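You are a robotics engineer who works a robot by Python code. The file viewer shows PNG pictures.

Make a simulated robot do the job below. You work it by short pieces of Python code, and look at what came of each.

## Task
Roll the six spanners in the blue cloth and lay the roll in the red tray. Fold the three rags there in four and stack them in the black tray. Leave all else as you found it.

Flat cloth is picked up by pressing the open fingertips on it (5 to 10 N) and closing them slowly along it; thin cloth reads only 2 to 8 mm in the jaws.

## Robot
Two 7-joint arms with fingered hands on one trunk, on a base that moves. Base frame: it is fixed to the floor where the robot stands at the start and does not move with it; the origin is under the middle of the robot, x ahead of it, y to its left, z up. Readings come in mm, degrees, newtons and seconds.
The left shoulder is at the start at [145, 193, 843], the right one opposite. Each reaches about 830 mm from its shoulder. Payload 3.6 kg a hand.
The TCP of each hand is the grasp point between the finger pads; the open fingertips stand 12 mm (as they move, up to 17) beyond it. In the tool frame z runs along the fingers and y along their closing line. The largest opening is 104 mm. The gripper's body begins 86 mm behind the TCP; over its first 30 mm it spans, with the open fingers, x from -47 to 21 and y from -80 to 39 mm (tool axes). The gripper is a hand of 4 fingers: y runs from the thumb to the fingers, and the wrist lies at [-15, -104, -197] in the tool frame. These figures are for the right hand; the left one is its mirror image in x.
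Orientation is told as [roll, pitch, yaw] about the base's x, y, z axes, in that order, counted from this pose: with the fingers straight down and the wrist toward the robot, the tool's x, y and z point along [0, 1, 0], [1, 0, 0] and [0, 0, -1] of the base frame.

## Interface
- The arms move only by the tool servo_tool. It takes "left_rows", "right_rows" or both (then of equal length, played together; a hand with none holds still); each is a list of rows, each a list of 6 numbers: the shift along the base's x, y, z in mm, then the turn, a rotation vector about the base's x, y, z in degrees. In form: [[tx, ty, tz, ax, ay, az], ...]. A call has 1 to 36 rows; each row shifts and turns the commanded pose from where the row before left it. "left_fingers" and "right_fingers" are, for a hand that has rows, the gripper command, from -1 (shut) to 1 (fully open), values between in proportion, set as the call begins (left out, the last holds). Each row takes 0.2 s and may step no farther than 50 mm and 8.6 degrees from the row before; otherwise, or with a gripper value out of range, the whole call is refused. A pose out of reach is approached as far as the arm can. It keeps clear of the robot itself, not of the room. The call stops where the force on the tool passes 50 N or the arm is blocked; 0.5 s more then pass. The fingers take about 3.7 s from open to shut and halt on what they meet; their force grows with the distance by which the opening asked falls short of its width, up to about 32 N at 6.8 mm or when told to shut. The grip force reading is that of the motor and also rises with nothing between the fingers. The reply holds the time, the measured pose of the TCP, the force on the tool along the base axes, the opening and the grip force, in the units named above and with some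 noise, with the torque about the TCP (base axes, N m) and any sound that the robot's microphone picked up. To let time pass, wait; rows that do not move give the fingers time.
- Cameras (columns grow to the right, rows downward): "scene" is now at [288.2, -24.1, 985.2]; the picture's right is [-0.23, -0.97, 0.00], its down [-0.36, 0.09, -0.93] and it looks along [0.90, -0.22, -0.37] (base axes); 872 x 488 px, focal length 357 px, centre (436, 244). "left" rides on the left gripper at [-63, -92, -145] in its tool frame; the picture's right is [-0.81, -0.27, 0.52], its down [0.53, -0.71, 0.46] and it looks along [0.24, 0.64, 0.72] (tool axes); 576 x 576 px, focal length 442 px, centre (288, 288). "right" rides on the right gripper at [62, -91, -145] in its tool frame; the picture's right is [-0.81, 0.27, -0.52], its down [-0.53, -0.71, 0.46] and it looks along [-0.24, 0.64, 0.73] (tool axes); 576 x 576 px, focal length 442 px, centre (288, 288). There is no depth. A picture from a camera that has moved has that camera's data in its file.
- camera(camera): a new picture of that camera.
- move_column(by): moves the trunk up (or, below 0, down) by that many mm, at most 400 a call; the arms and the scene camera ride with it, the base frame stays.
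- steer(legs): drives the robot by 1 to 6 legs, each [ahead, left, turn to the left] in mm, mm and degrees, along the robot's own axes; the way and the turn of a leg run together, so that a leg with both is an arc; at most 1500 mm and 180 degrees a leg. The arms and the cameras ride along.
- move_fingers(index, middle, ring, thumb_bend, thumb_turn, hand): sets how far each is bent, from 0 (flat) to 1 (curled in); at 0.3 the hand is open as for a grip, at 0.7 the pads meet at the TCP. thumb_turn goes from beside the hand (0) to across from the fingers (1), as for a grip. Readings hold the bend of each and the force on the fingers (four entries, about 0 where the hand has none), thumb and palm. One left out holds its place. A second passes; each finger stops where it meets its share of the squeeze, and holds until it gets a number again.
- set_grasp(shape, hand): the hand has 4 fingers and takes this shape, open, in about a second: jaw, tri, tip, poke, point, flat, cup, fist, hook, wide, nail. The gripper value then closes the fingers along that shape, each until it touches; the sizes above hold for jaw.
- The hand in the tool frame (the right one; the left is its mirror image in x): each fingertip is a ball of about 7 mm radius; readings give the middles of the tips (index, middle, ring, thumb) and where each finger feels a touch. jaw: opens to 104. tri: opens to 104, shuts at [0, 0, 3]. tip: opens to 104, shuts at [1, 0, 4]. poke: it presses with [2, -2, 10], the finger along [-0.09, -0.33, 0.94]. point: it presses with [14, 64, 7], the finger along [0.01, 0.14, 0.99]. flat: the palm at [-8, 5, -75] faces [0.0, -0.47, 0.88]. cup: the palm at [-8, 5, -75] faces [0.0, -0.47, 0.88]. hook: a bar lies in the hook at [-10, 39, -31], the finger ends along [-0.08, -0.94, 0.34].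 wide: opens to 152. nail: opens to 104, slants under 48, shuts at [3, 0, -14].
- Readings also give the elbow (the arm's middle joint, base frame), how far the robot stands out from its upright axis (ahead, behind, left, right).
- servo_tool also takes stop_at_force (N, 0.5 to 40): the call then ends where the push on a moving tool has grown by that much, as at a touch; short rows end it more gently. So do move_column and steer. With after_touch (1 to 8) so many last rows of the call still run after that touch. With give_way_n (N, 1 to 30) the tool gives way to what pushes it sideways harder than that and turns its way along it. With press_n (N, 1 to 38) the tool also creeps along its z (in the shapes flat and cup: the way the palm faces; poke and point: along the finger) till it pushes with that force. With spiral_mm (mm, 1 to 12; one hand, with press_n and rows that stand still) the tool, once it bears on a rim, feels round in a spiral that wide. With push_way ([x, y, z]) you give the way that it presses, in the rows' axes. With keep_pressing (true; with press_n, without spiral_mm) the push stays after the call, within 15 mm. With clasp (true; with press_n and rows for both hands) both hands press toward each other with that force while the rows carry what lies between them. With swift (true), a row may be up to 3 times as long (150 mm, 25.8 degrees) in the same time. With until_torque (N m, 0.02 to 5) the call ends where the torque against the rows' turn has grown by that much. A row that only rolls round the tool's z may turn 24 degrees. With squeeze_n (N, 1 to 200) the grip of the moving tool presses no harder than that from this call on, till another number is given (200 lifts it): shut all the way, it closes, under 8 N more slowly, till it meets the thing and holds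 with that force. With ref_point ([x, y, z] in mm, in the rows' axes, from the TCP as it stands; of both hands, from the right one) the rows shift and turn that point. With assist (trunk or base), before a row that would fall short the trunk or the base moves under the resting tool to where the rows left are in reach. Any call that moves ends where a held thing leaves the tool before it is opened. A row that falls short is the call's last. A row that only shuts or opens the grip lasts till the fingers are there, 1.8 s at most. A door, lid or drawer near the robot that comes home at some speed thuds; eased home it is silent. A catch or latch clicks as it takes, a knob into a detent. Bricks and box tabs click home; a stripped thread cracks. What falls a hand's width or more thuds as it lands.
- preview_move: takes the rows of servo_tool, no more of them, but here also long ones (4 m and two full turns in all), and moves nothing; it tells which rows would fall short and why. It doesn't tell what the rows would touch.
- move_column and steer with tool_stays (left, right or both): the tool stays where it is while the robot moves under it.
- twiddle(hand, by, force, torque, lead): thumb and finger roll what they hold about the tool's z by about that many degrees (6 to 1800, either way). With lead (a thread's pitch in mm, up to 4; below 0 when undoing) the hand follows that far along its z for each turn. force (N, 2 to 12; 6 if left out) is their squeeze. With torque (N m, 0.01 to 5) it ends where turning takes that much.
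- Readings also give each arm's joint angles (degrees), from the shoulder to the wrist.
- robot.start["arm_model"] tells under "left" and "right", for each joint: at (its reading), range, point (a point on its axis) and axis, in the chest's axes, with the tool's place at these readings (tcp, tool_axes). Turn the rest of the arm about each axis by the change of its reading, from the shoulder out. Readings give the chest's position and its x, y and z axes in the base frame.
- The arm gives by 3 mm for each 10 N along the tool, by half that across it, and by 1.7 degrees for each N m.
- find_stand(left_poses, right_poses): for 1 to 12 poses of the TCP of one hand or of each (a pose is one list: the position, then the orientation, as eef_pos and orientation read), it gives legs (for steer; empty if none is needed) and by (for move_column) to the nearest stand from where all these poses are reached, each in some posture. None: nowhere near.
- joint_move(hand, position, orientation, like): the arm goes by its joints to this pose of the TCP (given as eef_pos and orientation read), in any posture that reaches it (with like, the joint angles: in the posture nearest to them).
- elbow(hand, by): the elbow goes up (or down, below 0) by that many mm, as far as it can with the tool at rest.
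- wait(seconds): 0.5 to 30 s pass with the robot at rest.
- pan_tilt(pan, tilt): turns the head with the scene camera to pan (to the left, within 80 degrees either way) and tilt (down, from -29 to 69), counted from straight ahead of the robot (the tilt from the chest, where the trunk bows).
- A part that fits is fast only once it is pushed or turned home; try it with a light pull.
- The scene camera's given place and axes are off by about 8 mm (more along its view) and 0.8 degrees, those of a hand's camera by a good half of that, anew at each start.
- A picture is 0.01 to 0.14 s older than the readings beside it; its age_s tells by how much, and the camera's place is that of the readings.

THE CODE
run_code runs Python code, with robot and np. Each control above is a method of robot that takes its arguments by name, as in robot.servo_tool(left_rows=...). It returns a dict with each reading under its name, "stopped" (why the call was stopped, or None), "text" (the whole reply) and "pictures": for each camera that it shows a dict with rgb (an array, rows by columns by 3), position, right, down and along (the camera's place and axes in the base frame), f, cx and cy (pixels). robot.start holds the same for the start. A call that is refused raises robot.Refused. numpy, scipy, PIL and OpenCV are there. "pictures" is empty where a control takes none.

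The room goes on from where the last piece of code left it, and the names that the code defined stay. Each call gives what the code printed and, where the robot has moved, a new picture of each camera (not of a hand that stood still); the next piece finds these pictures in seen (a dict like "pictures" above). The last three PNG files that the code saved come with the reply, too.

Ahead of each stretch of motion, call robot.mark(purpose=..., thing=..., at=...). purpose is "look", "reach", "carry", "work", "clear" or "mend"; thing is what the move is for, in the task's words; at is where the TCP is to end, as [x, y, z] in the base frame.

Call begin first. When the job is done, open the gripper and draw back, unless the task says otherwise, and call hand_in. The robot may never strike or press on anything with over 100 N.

Request:
begin()

```text
The code runs in /workdir/runs/start0.
clock: 0.0
left_eef_pos: [471.2, 185.1, 968.1]
left_orientation: [-0.1, 0.1, -0.1]
left_wrist_force: [0.0, 0.0, 0.0]
left_moment: [0.0, 0.0, 0.0]
left_width: 103.7
left_grasp_force: 0.0
left_shape: jaw
left_bend: [0.3, 0.3, 0.3, 0.3, 0.97]
left_finger forces: [0.1, 0.1, 0.1, 0.0, 0.0, 0.0]
left_fingertips: [[-6.5, 58.5, 3.0], [11.0, 59.0, 4.4], [27.3, 60.0, -0.1], [-0.2, -59.4, 1.9]]
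left_joint angles: [168.7, 49.7, -60.9, 110.2, 96.8, -115.2, 61.4]
left_elbow: [323.0, 414.0, 975.0]
right_eef_pos: [494.1, -204.9, 951.9]
right_orientation: [-0.1, 0.0, 0.1]
right_wrist_force: [0.0, 0.0, 0.0]
right_moment: [0.0, 0.0, 0.0]
right_width: 103.7
right_grasp_force: 0.1
right_shape: jaw
right_bend: [0.3, 0.3, 0.3, 0.3, 0.97]
right_finger forces: [0.0, 0.0, 0.0, 0.0, 0.1, 0.0]
right_fingertips: [[5.5, 57.4, 3.3], [-11.7, 58.7, 4.1], [-28.1, 58.9, -0.7], [-0.4, -58.7, 2.0]]
right_joint angles: [161.7, 51.5, -57.0, 109.9, -88.4, 115.2, -123.4]
right_elbow: [330.0, -421.0, 950.0]
trunk travel left (down, up): [-84.0, 452.0]
robot x, y, heading: [-0.6, 1.7, -0.0]
stands out: [570.0, 300.0, 490.0, 500.0]
chest position: [131.0, 0.0, 857.5]
chest axes: [[0.696, 0.0, -0.718], [0.0, 1.0, 0.0], [0.718, 0.0, 0.696]]
head pan, tilt: [-13.6, 21.9]
at 0 s; pictures: scene, right, left
```

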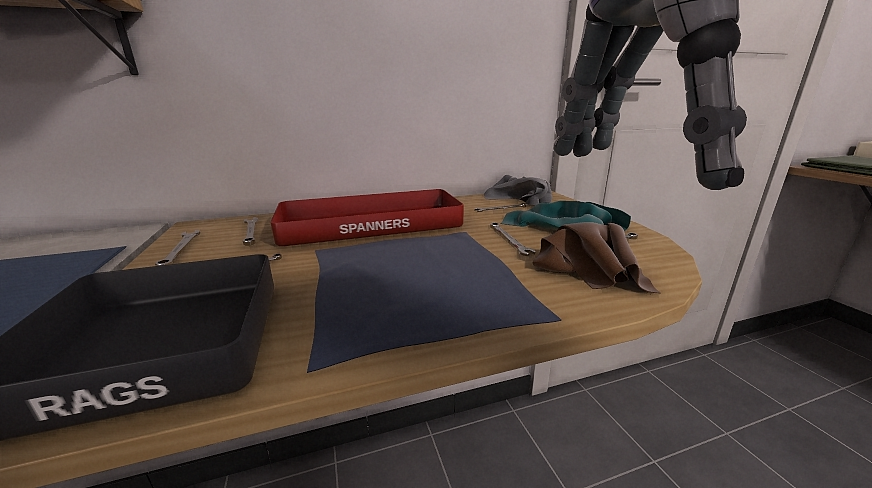

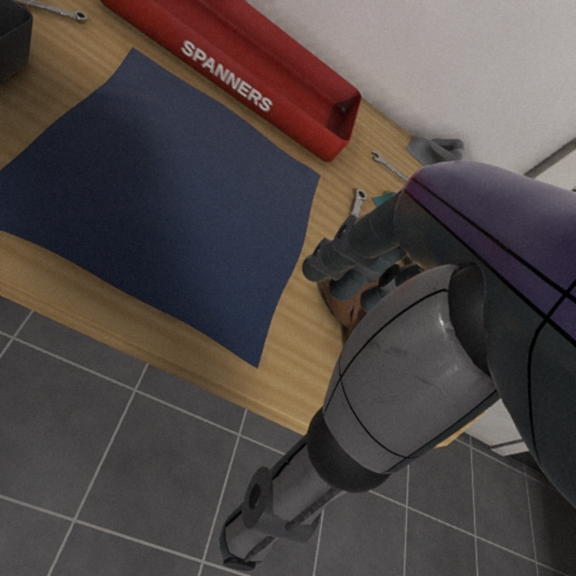

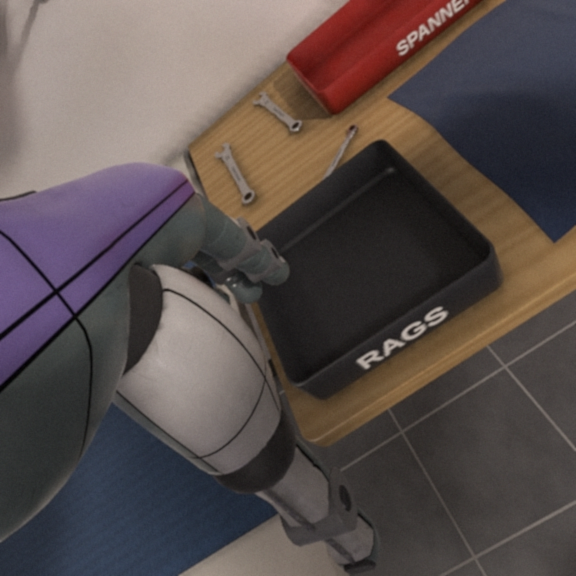

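```python
import numpy as np, cv2, pickle, time
from PIL import Image
print(robot.start.keys())
print(robot.start['text'] if 'text' in robot.start else '')
P0=robot.start['pictures']
for k,p in P0.items():
    print(k,{a:b for a,b in p.items() if a!='rgb'}, p['rgb'].shape, p['rgb'].dtype)
print(robot.start['arm_model'])
def crop(p,box,s=4,name='c.png',gamma=0.7,grid=True):
    x0,y0,x1,y1=box
    im=p['rgb'][y0:y1,x0:x1].astype(np.float32)/255
    im=(np.clip(im,0,1)**gamma*255).astype(np.uint8)
    im=cv2.resize(im,None,fx=s,fy=s,interpolation=cv2.INTER_CUBIC)
    im=np.ascontiguousarray(im)
    if grid:
        st=20 if (x1-x0)<=300 else 50
        for x in range((x0//st+1)*st,x1,st):
            X=int((x-x0+0.5)*s); cv2.line(im,(X,0),(X,8),(255,255,0),1); cv2.putText(im,str(x),(X-12,20),0,0.4,(255,255,0),1)
        for y in range((y0//st+1)*st,y1,st):
            Y=int((y-y0+0.5)*s); cv2.line(im,(0,Y),(8,Y),(255,255,0),1); cv2.putText(im,str(y),(10,Y+4),0,0.4,(255,255,0),1)
    Image.fromarray(im).save(name)
crop(P0['scene'],(440,150,720,340),5,'a.png')
crop(P0['scene'],(100,170,380,320),5,'b.png')
```

```text
dict_keys(['stopped', 'text', 'clock', 'left_eef_pos', 'left_orientation', 'left_wrist_force', 'left_moment', 'left_width', 'left_grasp_force', 'left_shape', 'left_bend', 'left_finger forces', 'left_fingertips', 'left_joint angles', 'left_elbow', 'right_eef_pos', 'right_orientation', 'right_wrist_force', 'right_moment', 'right_width', 'right_grasp_force', 'right_shape', 'right_bend', 'right_finger forces', 'right_fingertips', 'right_joint angles', 'right_elbow', 'trunk travel left (down, up)', 'robot x, y, heading', 'stands out', 'chest position', 'chest axes', 'head pan, tilt', 'pictures', 'arm_model'])
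clock: 0.0
left_eef_pos: [471.2, 185.1, 968.1]
left_orientation: [-0.1, 0.1, -0.1]
left_wrist_force: [0.0, 0.0, 0.0]
left_moment: [0.0, 0.0, 0.0]
left_width: 103.7
left_grasp_force: 0.0
left_shape: jaw
left_bend: [0.3, 0.3, 0.3, 0.3, 0.97]
left_finger forces: [0.1, 0.1, 0.1, 0.0, 0.0, 0.0]
left_fingertips: [[-6.5, 58.5, 3.0], [11.0, 59.0, 4.4], [27.3, 60.0, -0.1], [-0.2, -59.4, 1.9]]
left_joint angles: [168.7, 49.7, -60.9, 110.2, 96.8, -115.2, 61.4]
left_elbow: [323.0, 414.0, 975.0]
right_eef_pos: [494.1, -204.9, 951.9]
right_orientation: [-0.1, 0.0, 0.1]
right_wrist_force: [0.0, 0.0, 0.0]
right_moment: [0.0, 0.0, 0.0]
right_width: 103.7
right_grasp_force: 0.1
right_shape: jaw
right_bend: [0.3, 0.3, 0.3, 0.3, 0.97]
right_finger forces: [0.0, 0.0, 0.0, 0.0, 0.1, 0.0]
right_fingertips: [[5.5, 57.4, 3.3], [-11.7, 58.7, 4.1], [-28.1, 58.9, -0.7], [-0.4, -58.7, 2.0]]
right_joint angles: [161.7, 51.5, -57.0, 109.9, -88.4, 115.2, -123.4]
right_elbow: [330.0, -421.0, 950.0]
trunk travel left (down, up): [-84.0, 452.0]
robot x, y, heading: [-0.6, 1.7, -0.0]
stands out: [570.0, 300.0, 490.0, 500.0]
chest position: [131.0, 0.0, 857.5]
chest axes: [[0.696, 0.0, -0.718], [0.0, 1.0, 0.0], [0.718, 0.0, 0.696]]
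head pan, tilt: [-13.6, 21.9]
scene {'position': array([288.2, -24.1, 985.2]), 'right': array([-0.235, -0.972,  0.   ]), 'down': array([-0.362 ,  0.0875, -0.9281]), 'along': array([ 0.9021, -0.2181, -0.3724]), 'f': 356.9, 'cx': 436.0, 'cy': 244.0, 'age_s': 0.11} (488, 872, 3) uint8
right {'position': array([ 404. , -142.9, 1096.7]), 'right': array([ 0.2765, -0.8089,  0.5188]), 'down': array([-0.7129, -0.5346, -0.4537]), 'along': array([ 0.6444, -0.2444, -0.7246]), 'f': 442.0, 'cx': 288.0, 'cy': 288.0, 'age_s': 0.103} (576, 576, 3) uint8
left {'position': array([ 379.2,  123.4, 1112.9]), 'right': array([-0.2764, -0.8107, -0.516 ]), 'down': array([-0.7135,  0.5329, -0.455 ]), 'along': array([ 0.6439,  0.2424, -0.7257]), 'f': 442.0, 'cx': 288.0, 'cy': 288.0, 'age_s': 0.092} (576, 576, 3) uint8
{'left': {'at': [168.67, 49.66, -60.87, 110.24, 96.85, -115.18, 61.42], 'range': [[-66.0, 170.0], [-23.0, 147.0], [-147.0, 147.0], [2.0, 144.0], [-164.0, 164.0], [-115.0, 115.0], [-172.0, 172.0]], 'point': [[20.0, 124.6, 0.0], [20.0, 192.6, 0.0], [31.9, 264.0, 59.4], [49.6, 413.9, 219.8], [15.5, 355.9, 289.2], [-56.8, 200.4, 383.8], [-2.2, 200.3, 376.9]], 'axis': [[0.0, -1.0, 0.0], [-0.9805, 0.0, 0.1965], [-0.1272, -0.7623, -0.6347], [0.9294, -0.3151, 0.1923], [0.3691, 0.7942, -0.4827], [-0.1102, -0.4783, -0.8712], [-0.9922, 0.0013, 0.1248]], 'slides': [False, False, False, False, False, False, False], 'tcp': [157.5, 185.1, 321.3], 'tool_axes': [[0.0013, 1.0, 0.0], [0.6968, -0.0009, 0.7173], [0.7173, -0.001, -0.6968]]}, 'right': {'at': [161.69, 51.47, -56.97, 109.87, -88.43, 115.16, -123.37], 'range': [[-66.0, 170.0], [-23.0, 147.0], [-147.0, 147.0], [2.0, 144.0], [-164.0, 164.0], [-115.0, 115.0], [-172.0, 172.0]], 'point': [[20.0, -124.6, 0.0], [20.0, -192.6, 0.0], [38.3, -265.8, 55.4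], [72.0, -421.4, 207.7], [41.1, -367.9, 282.0], [-29.3, -219.7, 388.9], [25.3, -219.7, 382.1]], 'axis': [[0.0, -1.0, 0.0], [0.9494, 0.0, -0.3141], [0.1957, -0.7822, 0.5915], [-0.9299, -0.3396, -0.1415], [-0.3595, 0.7571, 0.5455], [-0.1035, 0.5487, -0.8296], [0.9922, -0.0007, -0.1243]], 'slides': [False, False, False, False, False, False, False], 'tcp': [185.0, -204.9, 326.5], 'tool_axes': [[0.0005, 1.0, -0.0017], [0.6964, 0.0009, 0.7176], [0.7176, -0.0016, -0.6964]]}}
at 0 s; pictures: a.png, b.png
```

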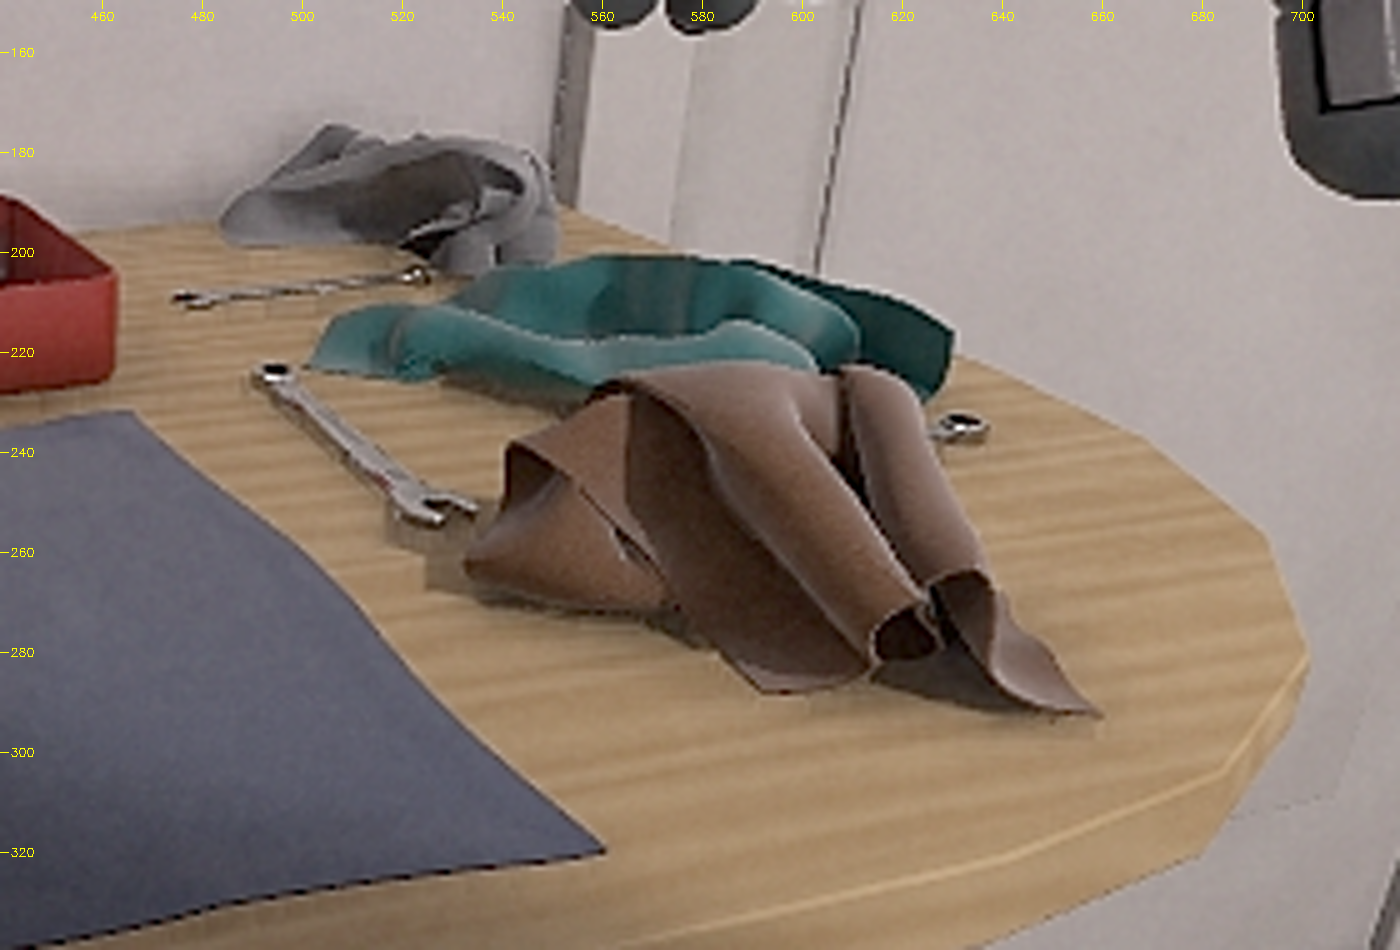

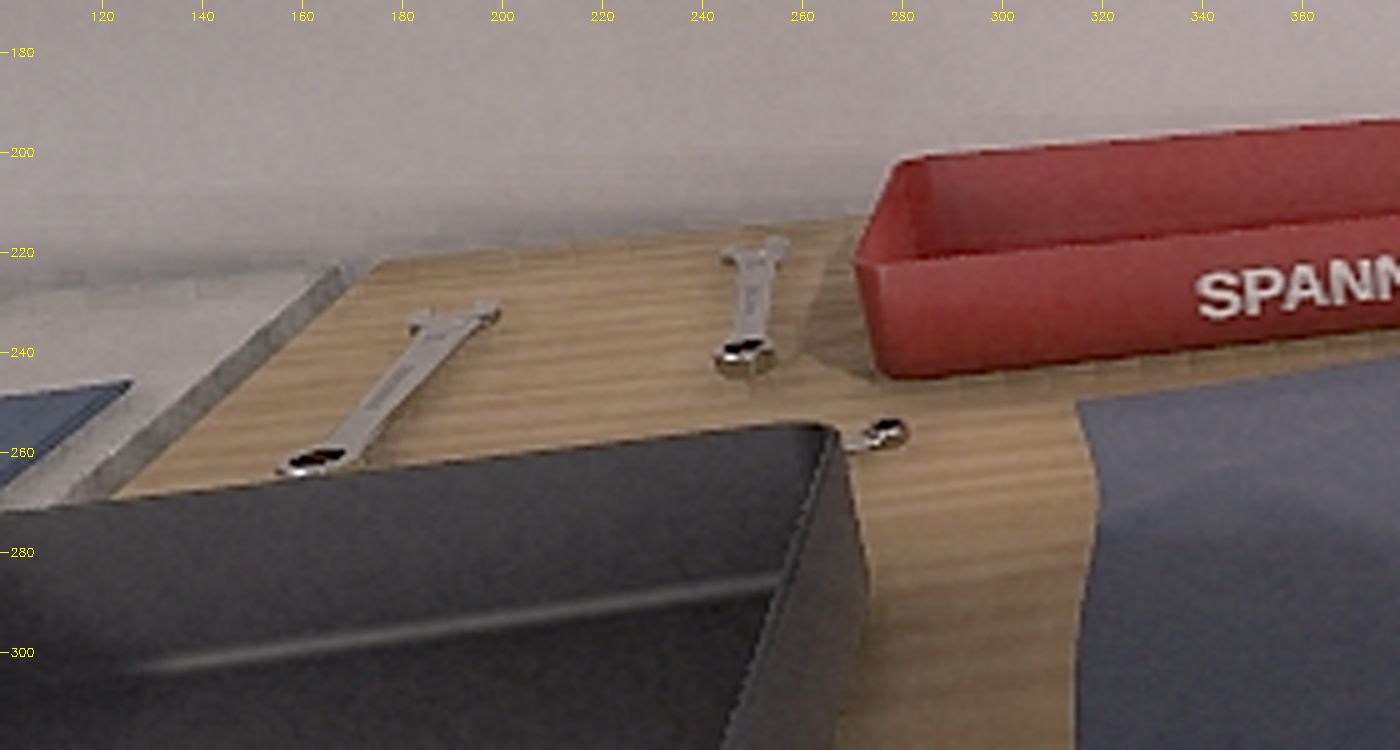

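```python
def ray(p,u,v):
    d=p['along']+p['right']*(u-p['cx'])/p['f']+p['down']*(v-p['cy'])/p['f']
    return np.array(p['position'],float), d/np.linalg.norm(d)
def tri(*obs):
    A=np.zeros((3,3));b=np.zeros(3);R=[]
    for p,u,v in obs:
        o,d=ray(p,u,v);M=np.eye(3)-np.outer(d,d);A+=M;b+=M@o;R.append((o,M))
    X=np.linalg.solve(A,b)
    return X.round(1),[round(float(np.linalg.norm(M@(X-o))),1) for o,M in R]
def onz(p,u,v,z):
    o,d=ray(p,u,v);return (o+d*(z-o[2])/d[2]).round(1)
def proj(p,X):
    X=np.asarray(X,float)-p['position']
    w=X@p['along']
    return np.stack([p['cx']+p['f']*(X@p['right'])/w,p['cy']+p['f']*(X@p['down'])/w],-1)
S,R_,L_=P0['scene'],P0['right'],P0['left']
print(tri((S,315,250),(R_,133,47),(L_,387,98)))
print(tri((S,466,232),(R_,320,175)))
print(tri((S,561,320),(R_,258,367)))
print(tri((S,307,372),(L_,555,242)))
print(tri((S,277,255.5),(R_,82,17),(L_,353,130)))
print(tri((S,248.5,239.5),(L_,296,126)))
print(tri((S,163,261.5),(L_,248,197)))
print(tri((S,494,224),(R_,361,194)))
crop(R_,(0,0,576,576),2,'a.png');crop(L_,(0,0,576,576),2,'b.png')
```

```text
(array([884.6,  33.9, 750.5]), [11.1, 8.4, 6.9])
(array([ 942.4, -247.1,  734.7]), [1.7, 1.7])
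(array([ 622.4, -267.5,  728.5]), [0.3, 0.3])
(array([567. ,  23.2, 763.6]), [8.1, 8.1])
(array([870.5,  91. , 751.9]), [12.1, 8.8, 7.1])
(array([910.9, 147. , 771.9]), [6.3, 6.3])
(array([847. , 247.3, 770.9]), [7.1, 7.1])
(array([ 956.9, -314.4,  741.8]), [2.2, 2.2])
at 0 s; pictures: a.png, b.png
```

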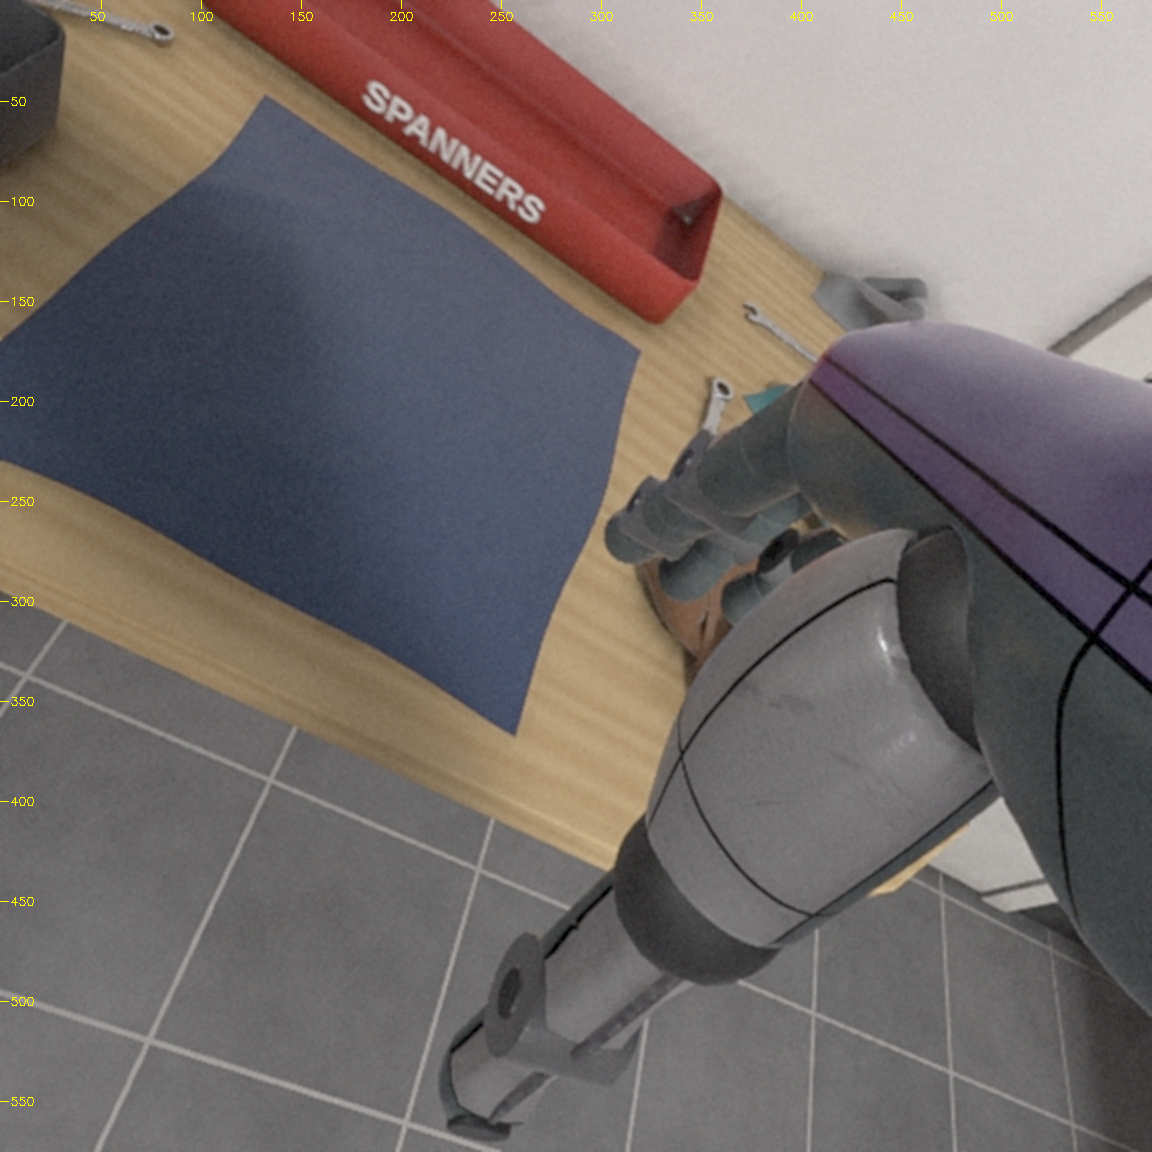

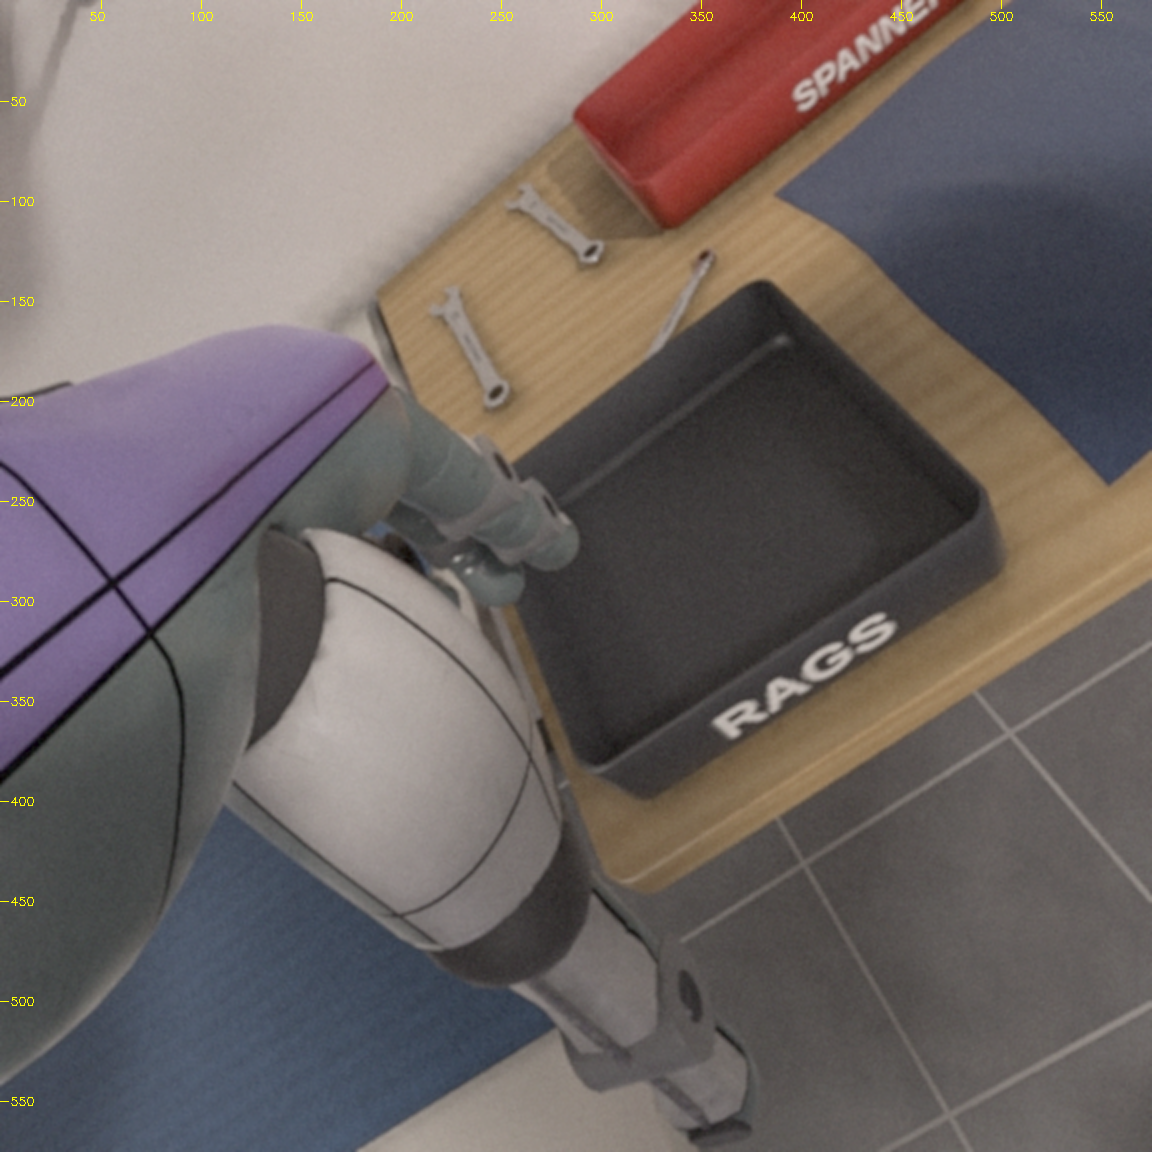

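```python
def topview(p,z,box=(500,1150,-700,400),s=1.2,name='top.png',gamma=0.7,step=50,ret=False):
    x0,x1,y0,y1=box
    H=int((x1-x0)*s);W=int((y1-y0)*s)
    xs=x1-(np.arange(H)+0.5)/s; ys=y1-(np.arange(W)+0.5)/s
    X,Y=np.meshgrid(xs,ys,indexing='ij')
    Pts=np.stack([X,Y,np.full_like(X,z)],-1)
    uv=proj(p,Pts).astype(np.float32)
    w=(Pts-p['position'])@p['along']; uv[w<=0]=-10
    im=cv2.remap(p['rgb'],uv[...,0],uv[...,1],cv2.INTER_CUBIC)
    im=np.ascontiguousarray(((im/255.)**gamma*255).astype(np.uint8))
    if ret: return im
    ov=im.copy()
    for x in range(int(np.ceil(x0/step)*step),int(x1),step):
        r=int((x1-x)*s);cv2.line(ov,(0,r),(W,r),(255,255,0),1);cv2.putText(im,str(x),(2,r-2),0,0.4,(255,255,0),1);cv2.putText(ov,str(x),(2,r-2),0,0.4,(255,255,0),1)
    for y in range(int(np.ceil(y0/step)*step),int(y1),step):
        c=int((y1-y)*s);cv2.line(ov,(c,0),(c,H),(255,255,0),1);cv2.putText(im,str(y),(c+2,12),0,0.4,(255,255,0),1);cv2.putText(ov,str(y),(c+2,12),0,0.4,(255,255,0),1)
    im=cv2.addWeighted(im,0.75,ov,0.25,0)
    if name: Image.fromarray(im).save(name)
    return im
topview(S,745,name='a.png');topview(R_,745,name='b.png');topview(L_,745,name='c.png')
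r=robot.find_stand(left_poses=[[900,260,750,0,0,90],[980,160,750,0,0,-90],[620,-50,750,0,0,0],[980,0,800,0,0,0]],right_poses=[[850,-320,750,0,0,90],[1030,-450,750,0,0,0],[620,-200,750,0,0,0],[980,-150,800,0,0,0]])
print(r)
```

```text
{'stopped': None, 'text': 'legs: None\nby: None', 'legs': None, 'by': None, 'pictures': {}}
at 0 s; pictures: scene, a.png, b.png, c.png
```

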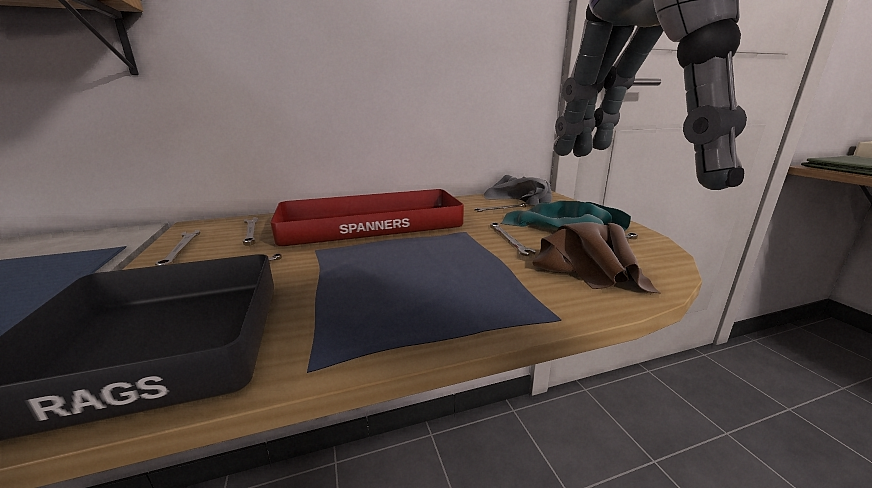

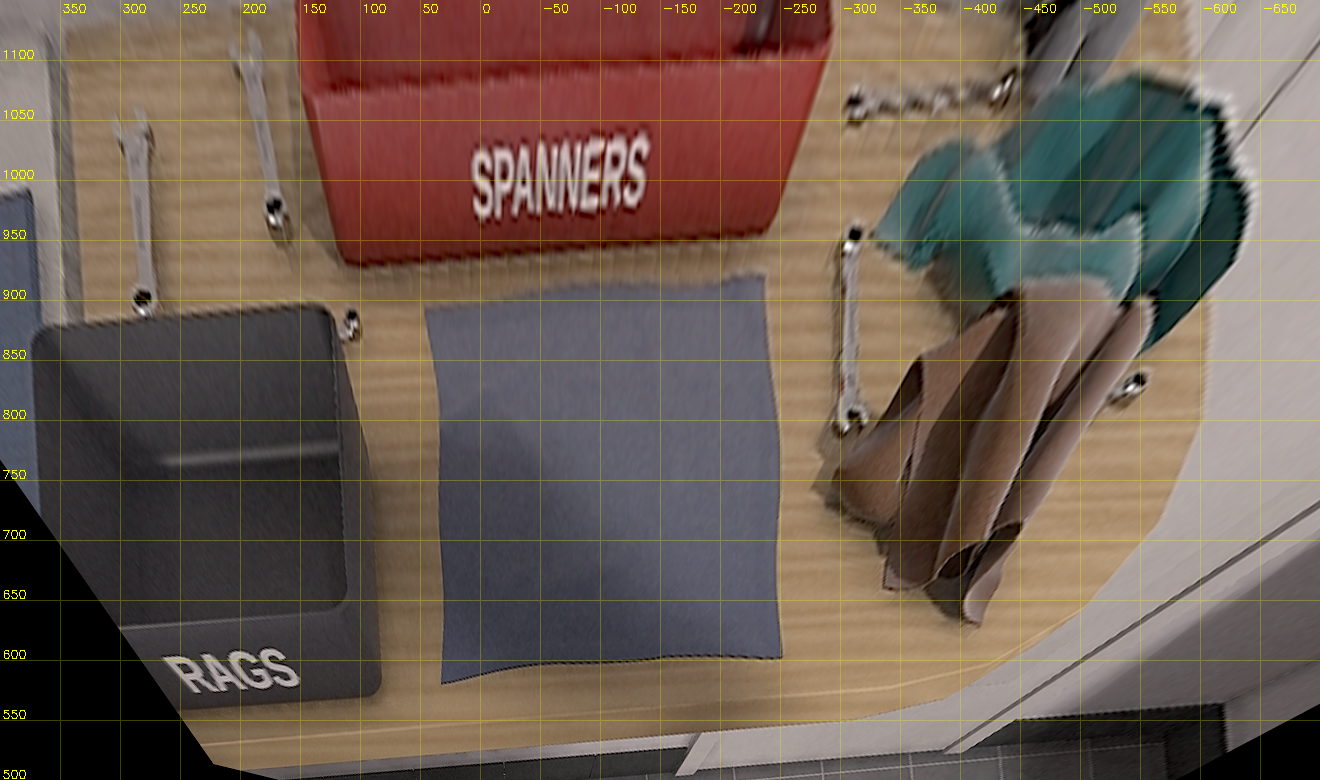

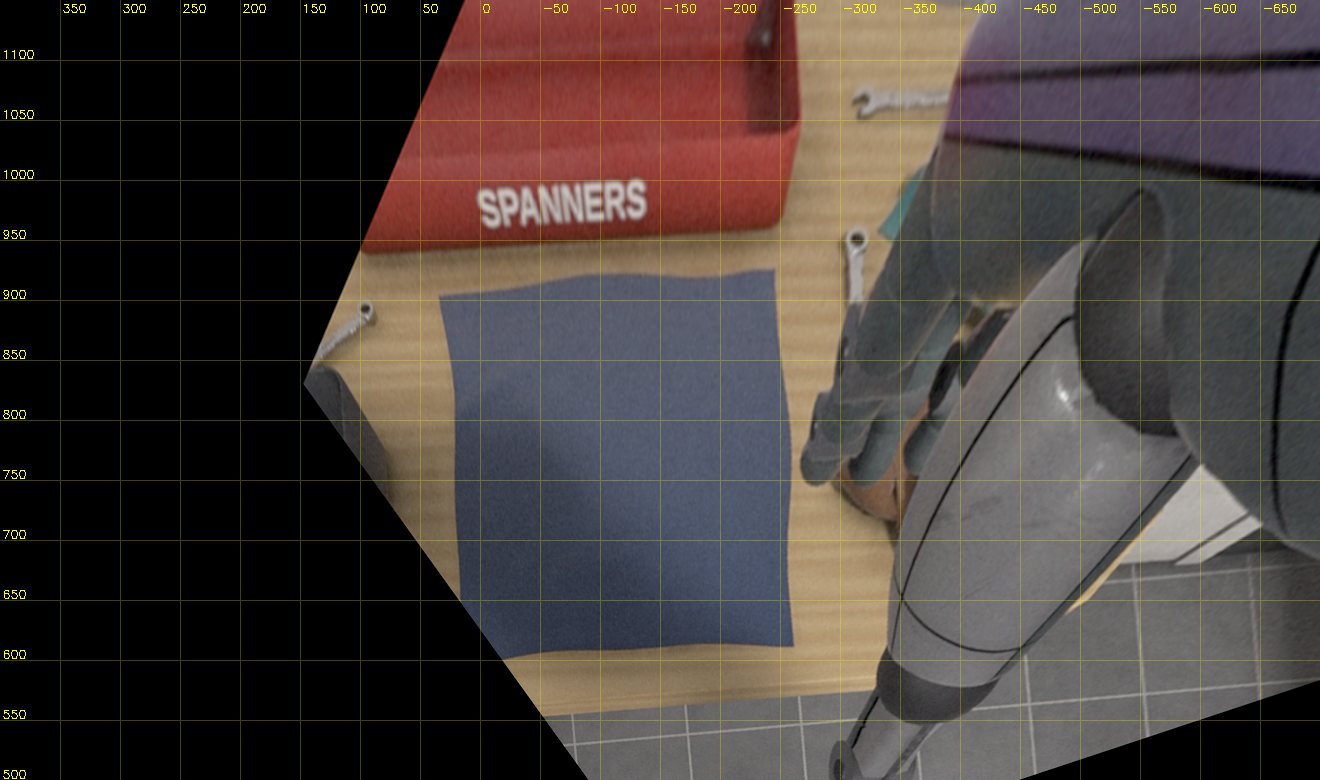

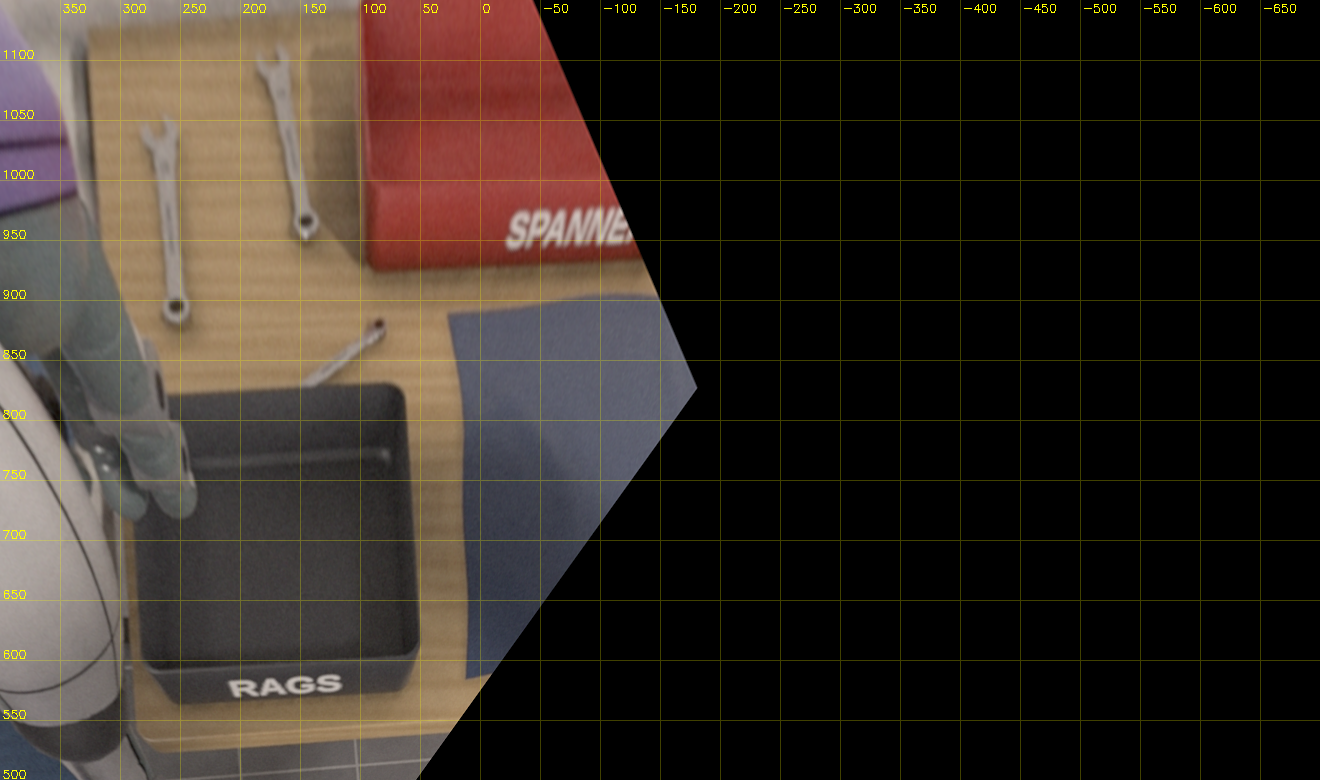

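```python
topview(L_,745,box=(100,1150,-200,900),s=1,name='c.png')
for lp,rp in [([[620,-50,750,0,0,0],[900,-50,750,0,0,0]],[[620,-200,750,0,0,0],[900,-200,750,0,0,0]]),
              ([[620,-50,750,0,0,0],[1000,-50,800,0,0,0]],[[620,-200,750,0,0,0],[1000,-200,800,0,0,0]]),
              ([[1030,170,750,0,0,-90]],None),([[960,260,750,0,0,-90]],None),(None,[[1065,-380,750,0,0,0]]),(None,[[1150,-450,780,0,0,0]])]:
    kw={}
    if lp: kw['left_poses']=lp
    if rp: kw['right_poses']=rp
    print(robot.find_stand(**kw)['text'])
```

```text
legs: [[300.0, -150.0, 0.0]]
by: 300.0
legs: [[450.0, -75.0, 0.0]]
by: 400.0
legs: [[450.0, 75.0, 0.0]]
by: 100.0
legs: [[450.0, 0.0, 0.0]]
by: 100.0
legs: [[375.0, -75.0, 0.0]]
by: 0.0
legs: [[450.0, -225.0, 0.0]]
by: 100.0
at 0 s; pictures: scene, c.png
```

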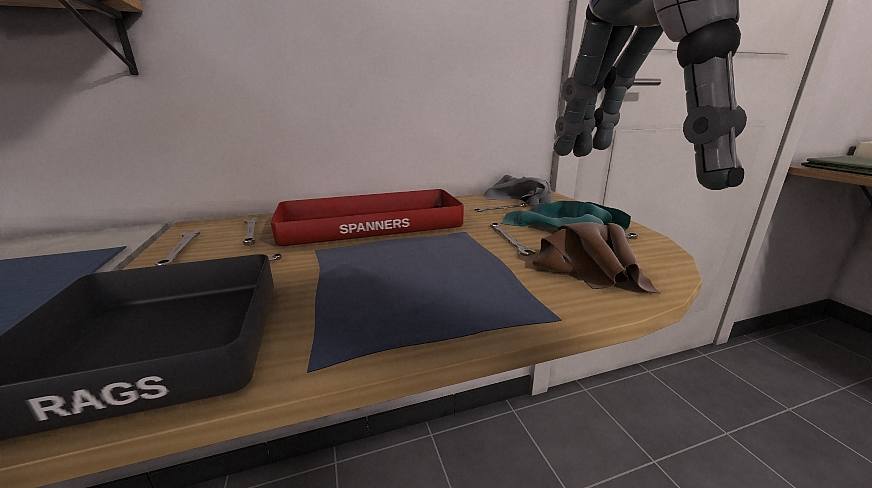

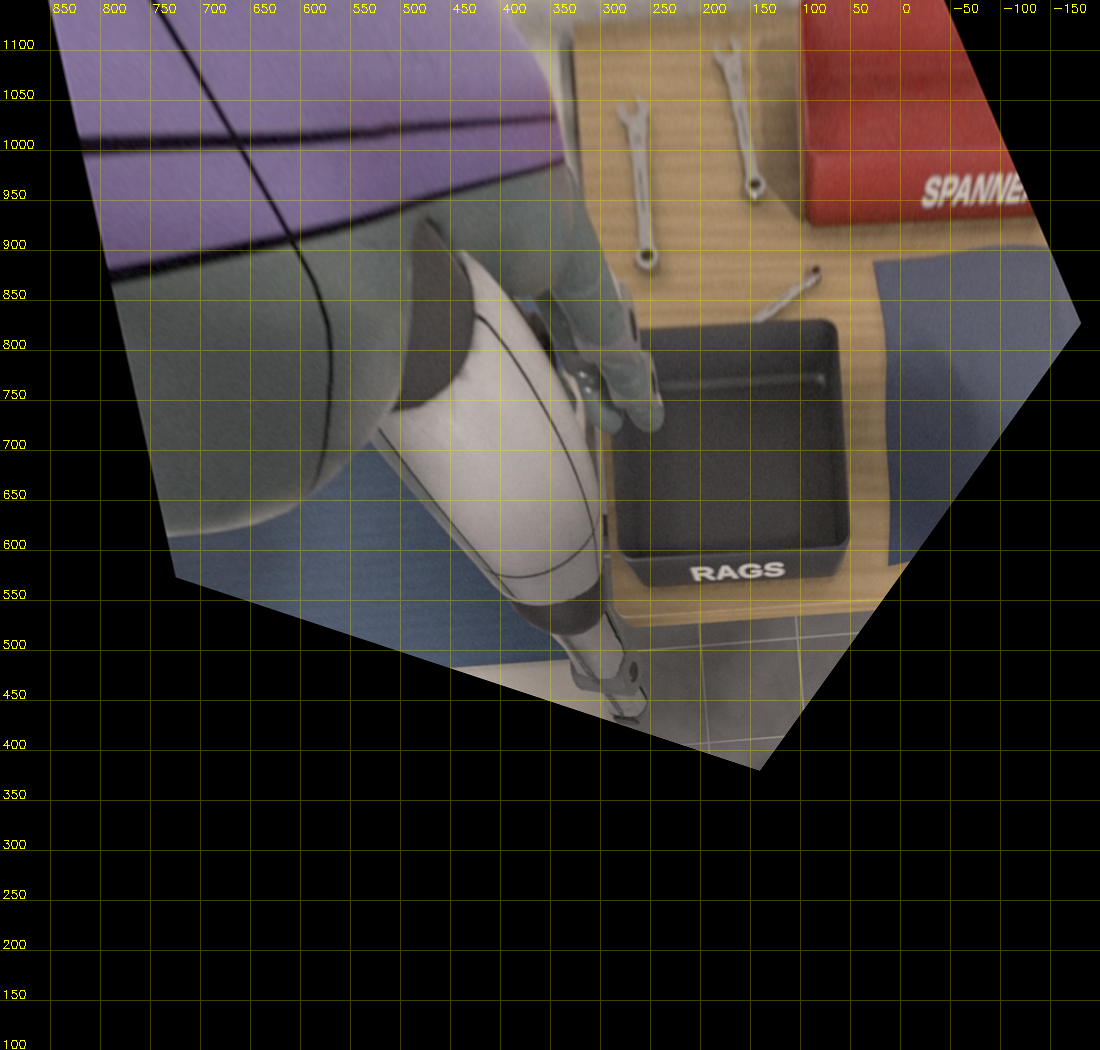

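```python
LOG=[]
def brief(r,hands=('left','right')):
    print('stopped:',r.get('stopped'),'clock',r.get('clock'))
    for h in hands:
        if h+'_eef_pos' in r:
            print(' ',h,'pos',r[h+'_eef_pos'],'ori',r[h+'_orientation'],'F',r[h+'_wrist_force'],'w',r[h+'_width'],'gf',r[h+'_grasp_force'],'ff',r.get(h+'_finger forces'),'q',r[h+'_joint angles'])
robot.mark(purpose='look',thing='the table with spanners, cloth and rags',at=[494,-205,1252])
r=robot.move_column(by=300)
print(r['text'])
r=robot.pan_tilt(pan=0,tilt=45)
print(r['text'])
```

```text
clock: 4.3
left_eef_pos: [472.0, 185.1, 1266.8]
left_orientation: [0.0, 0.2, -0.1]
left_wrist_force: [-0.3, 0.3, 0.3]
left_moment: [-0.03, -0.01, -0.01]
left_width: 103.7
left_grasp_force: 0.1
left_shape: jaw
left_bend: [0.3, 0.3, 0.3, 0.3, 0.97]
left_finger forces: [0.0, 0.0, 0.0, 0.1, 0.0, 0.0]
left_fingertips: [[-6.5, 58.5, 3.0], [11.0, 59.0, 4.4], [27.3, 60.0, -0.1], [-0.2, -59.4, 1.9]]
left_joint angles: [142.0, 43.3, -56.1, 100.0, 83.3, -115.1, 52.0]
left_elbow: [292.0, 389.0, 1259.0]
right_eef_pos: [494.0, -204.9, 1251.2]
right_orientation: [0.0, 0.2, 0.1]
right_wrist_force: [0.0, 0.1, 0.0]
right_moment: [-0.01, 0.0, -0.01]
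right_width: 103.7
right_grasp_force: 0.1
right_shape: jaw
right_bend: [0.3, 0.3, 0.3, 0.3, 0.97]
right_finger forces: [0.0, 0.1, 0.1, 0.1, 0.1, 0.0]
right_fingertips: [[5.5, 57.4, 3.3], [-11.7, 58.7, 4.1], [-28.1, 58.9, -0.7], [-0.4, -58.7, 2.0]]
right_joint angles: [138.0, 45.2, -55.0, 98.6, -100.3, 113.0, -132.7]
right_elbow: [293.0, -397.0, 1241.0]
trunk travel left (down, up): [-384.0, 152.0]
robot x, y, heading: [-0.6, 1.7, -0.0]
stands out: [570.0, 260.0, 470.0, 480.0]
chest position: [56.3, -0.0, 1160.2]
chest axes: [[0.8706, 0.0, -0.4921], [0.0, 1.0, 0.0], [0.4921, 0.0, 0.8706]]
head pan, tilt: [-13.6, 21.9]
clock: 5.6
left_eef_pos: [471.7, 185.0, 1267.6]
left_orientation: [0.0, 0.2, -0.1]
left_wrist_force: [-0.1, 0.0, 0.4]
left_moment: [0.02, 0.04, 0.0]
left_width: 103.7
left_grasp_force: 0.1
left_shape: jaw
left_bend: [0.3, 0.3, 0.3, 0.3, 0.97]
left_finger forces: [0.0, 0.0, 0.0, 0.1, 0.1, 0.0]
left_fingertips: [[-6.5, 58.5, 3.0], [11.0, 59.0, 4.4], [27.3, 60.0, -0.1], [-0.2, -59.4, 1.9]]
left_joint angles: [142.1, 43.3, -56.0, 100.0, 83.3, -115.2, 52.0]
left_elbow: [292.0, 389.0, 1259.0]
right_eef_pos: [494.1, -205.1, 1251.4]
right_orientation: [0.0, 0.1, 0.0]
right_wrist_force: [0.0, -0.1, -0.2]
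right_moment: [0.02, 0.0, 0.0]
right_width: 103.7
right_grasp_force: 0.1
right_shape: jaw
right_bend: [0.3, 0.3, 0.3, 0.3, 0.97]
right_finger forces: [0.0, 0.0, 0.0, 0.0, 0.1, 0.1]
right_fingertips: [[5.5, 57.4, 3.3], [-11.7, 58.7, 4.1], [-28.1, 58.9, -0.7], [-0.4, -58.7, 2.0]]
right_joint angles: [138.0, 45.2, -55.0, 98.6, -100.3, 112.9, -132.7]
right_elbow: [293.0, -397.0, 1242.0]
trunk travel left (down, up): [-384.0, 152.0]
robot x, y, heading: [-0.6, 1.7, -0.0]
stands out: [570.0, 260.0, 470.0, 480.0]
chest position: [56.2, -0.0, 1160.2]
chest axes: [[0.8706, 0.0, -0.492], [0.0, 1.0, 0.0], [0.492, 0.0, 0.8706]]
head pan, tilt: [0.0, 45.1]
at 6 s; pictures: scene, right, left
```

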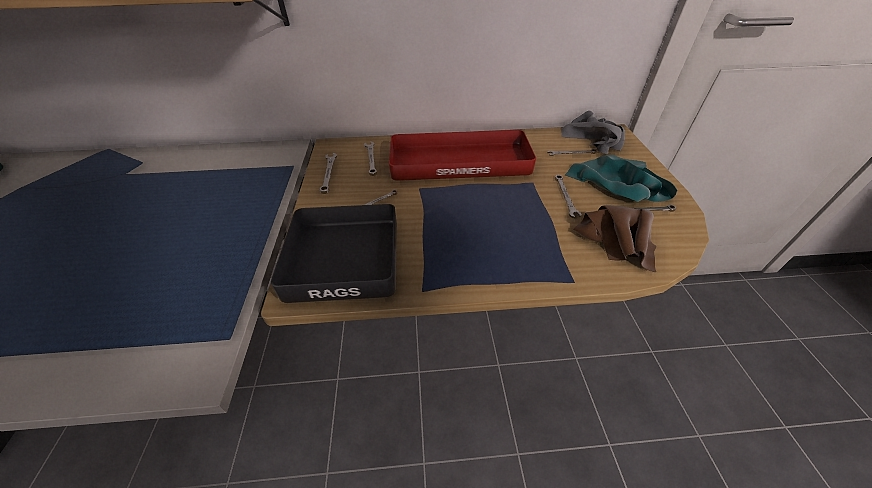

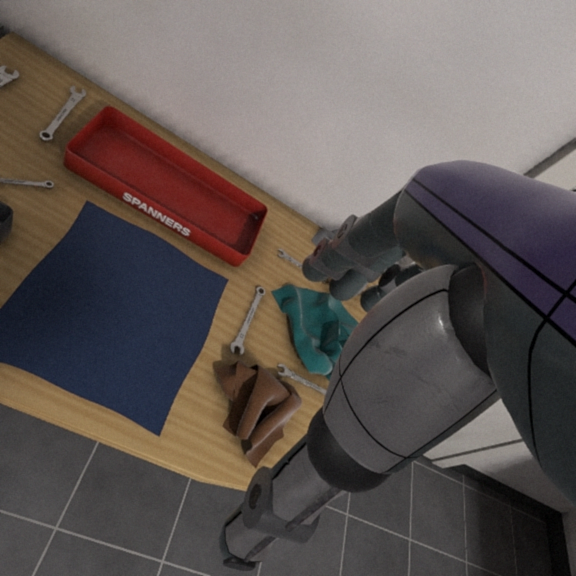

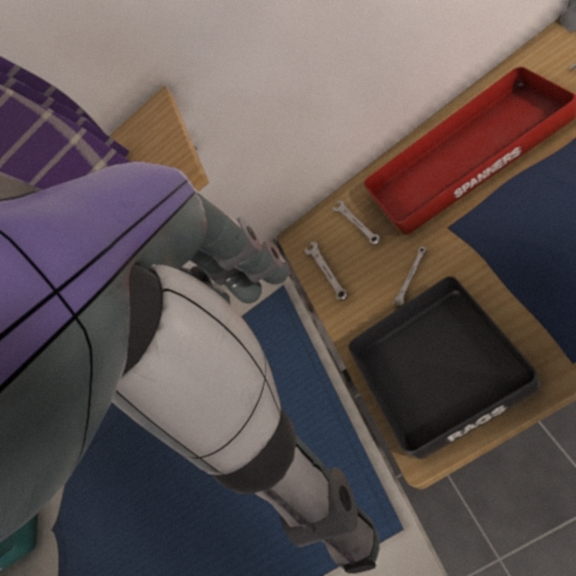

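```python
P1=dict(seen)
for k,p in P1.items(): print(k,{a:b for a,b in p.items() if a!='rgb'})
crop(P1['scene'],(250,100,490,330),5,'a.png')
crop(P1['scene'],(480,100,720,330),5,'b.png')
crop(P1['right'],(0,20,380,500),3,'c.png')
```

```text
scene {'position': array([ 1.8820e+02, -1.0000e-01,  1.2632e+03]), 'right': array([-8.e-04, -1.e+00,  0.e+00]), 'down': array([-7.080e-01,  6.000e-04, -7.062e-01]), 'along': array([ 7.062e-01, -6.000e-04, -7.080e-01]), 'f': 356.9, 'cx': 436.0, 'cy': 244.0, 'age_s': 0.095}
right {'position': array([ 404.1, -143.1, 1396.1]), 'right': array([ 0.277 , -0.8095,  0.5176]), 'down': array([-0.7136, -0.534 , -0.4533]), 'along': array([ 0.6434, -0.2438, -0.7257]), 'f': 442.0, 'cx': 288.0, 'cy': 288.0, 'age_s': 0.121}
left {'position': array([ 379.8,  123.2, 1412.5]), 'right': array([-0.2777, -0.8104, -0.5158]), 'down': array([-0.7137,  0.5335, -0.4539]), 'along': array([ 0.643 ,  0.2421, -0.7266]), 'f': 442.0, 'cx': 288.0, 'cy': 288.0, 'age_s': 0.11}
at 6 s; pictures: a.png, b.png, c.png
```

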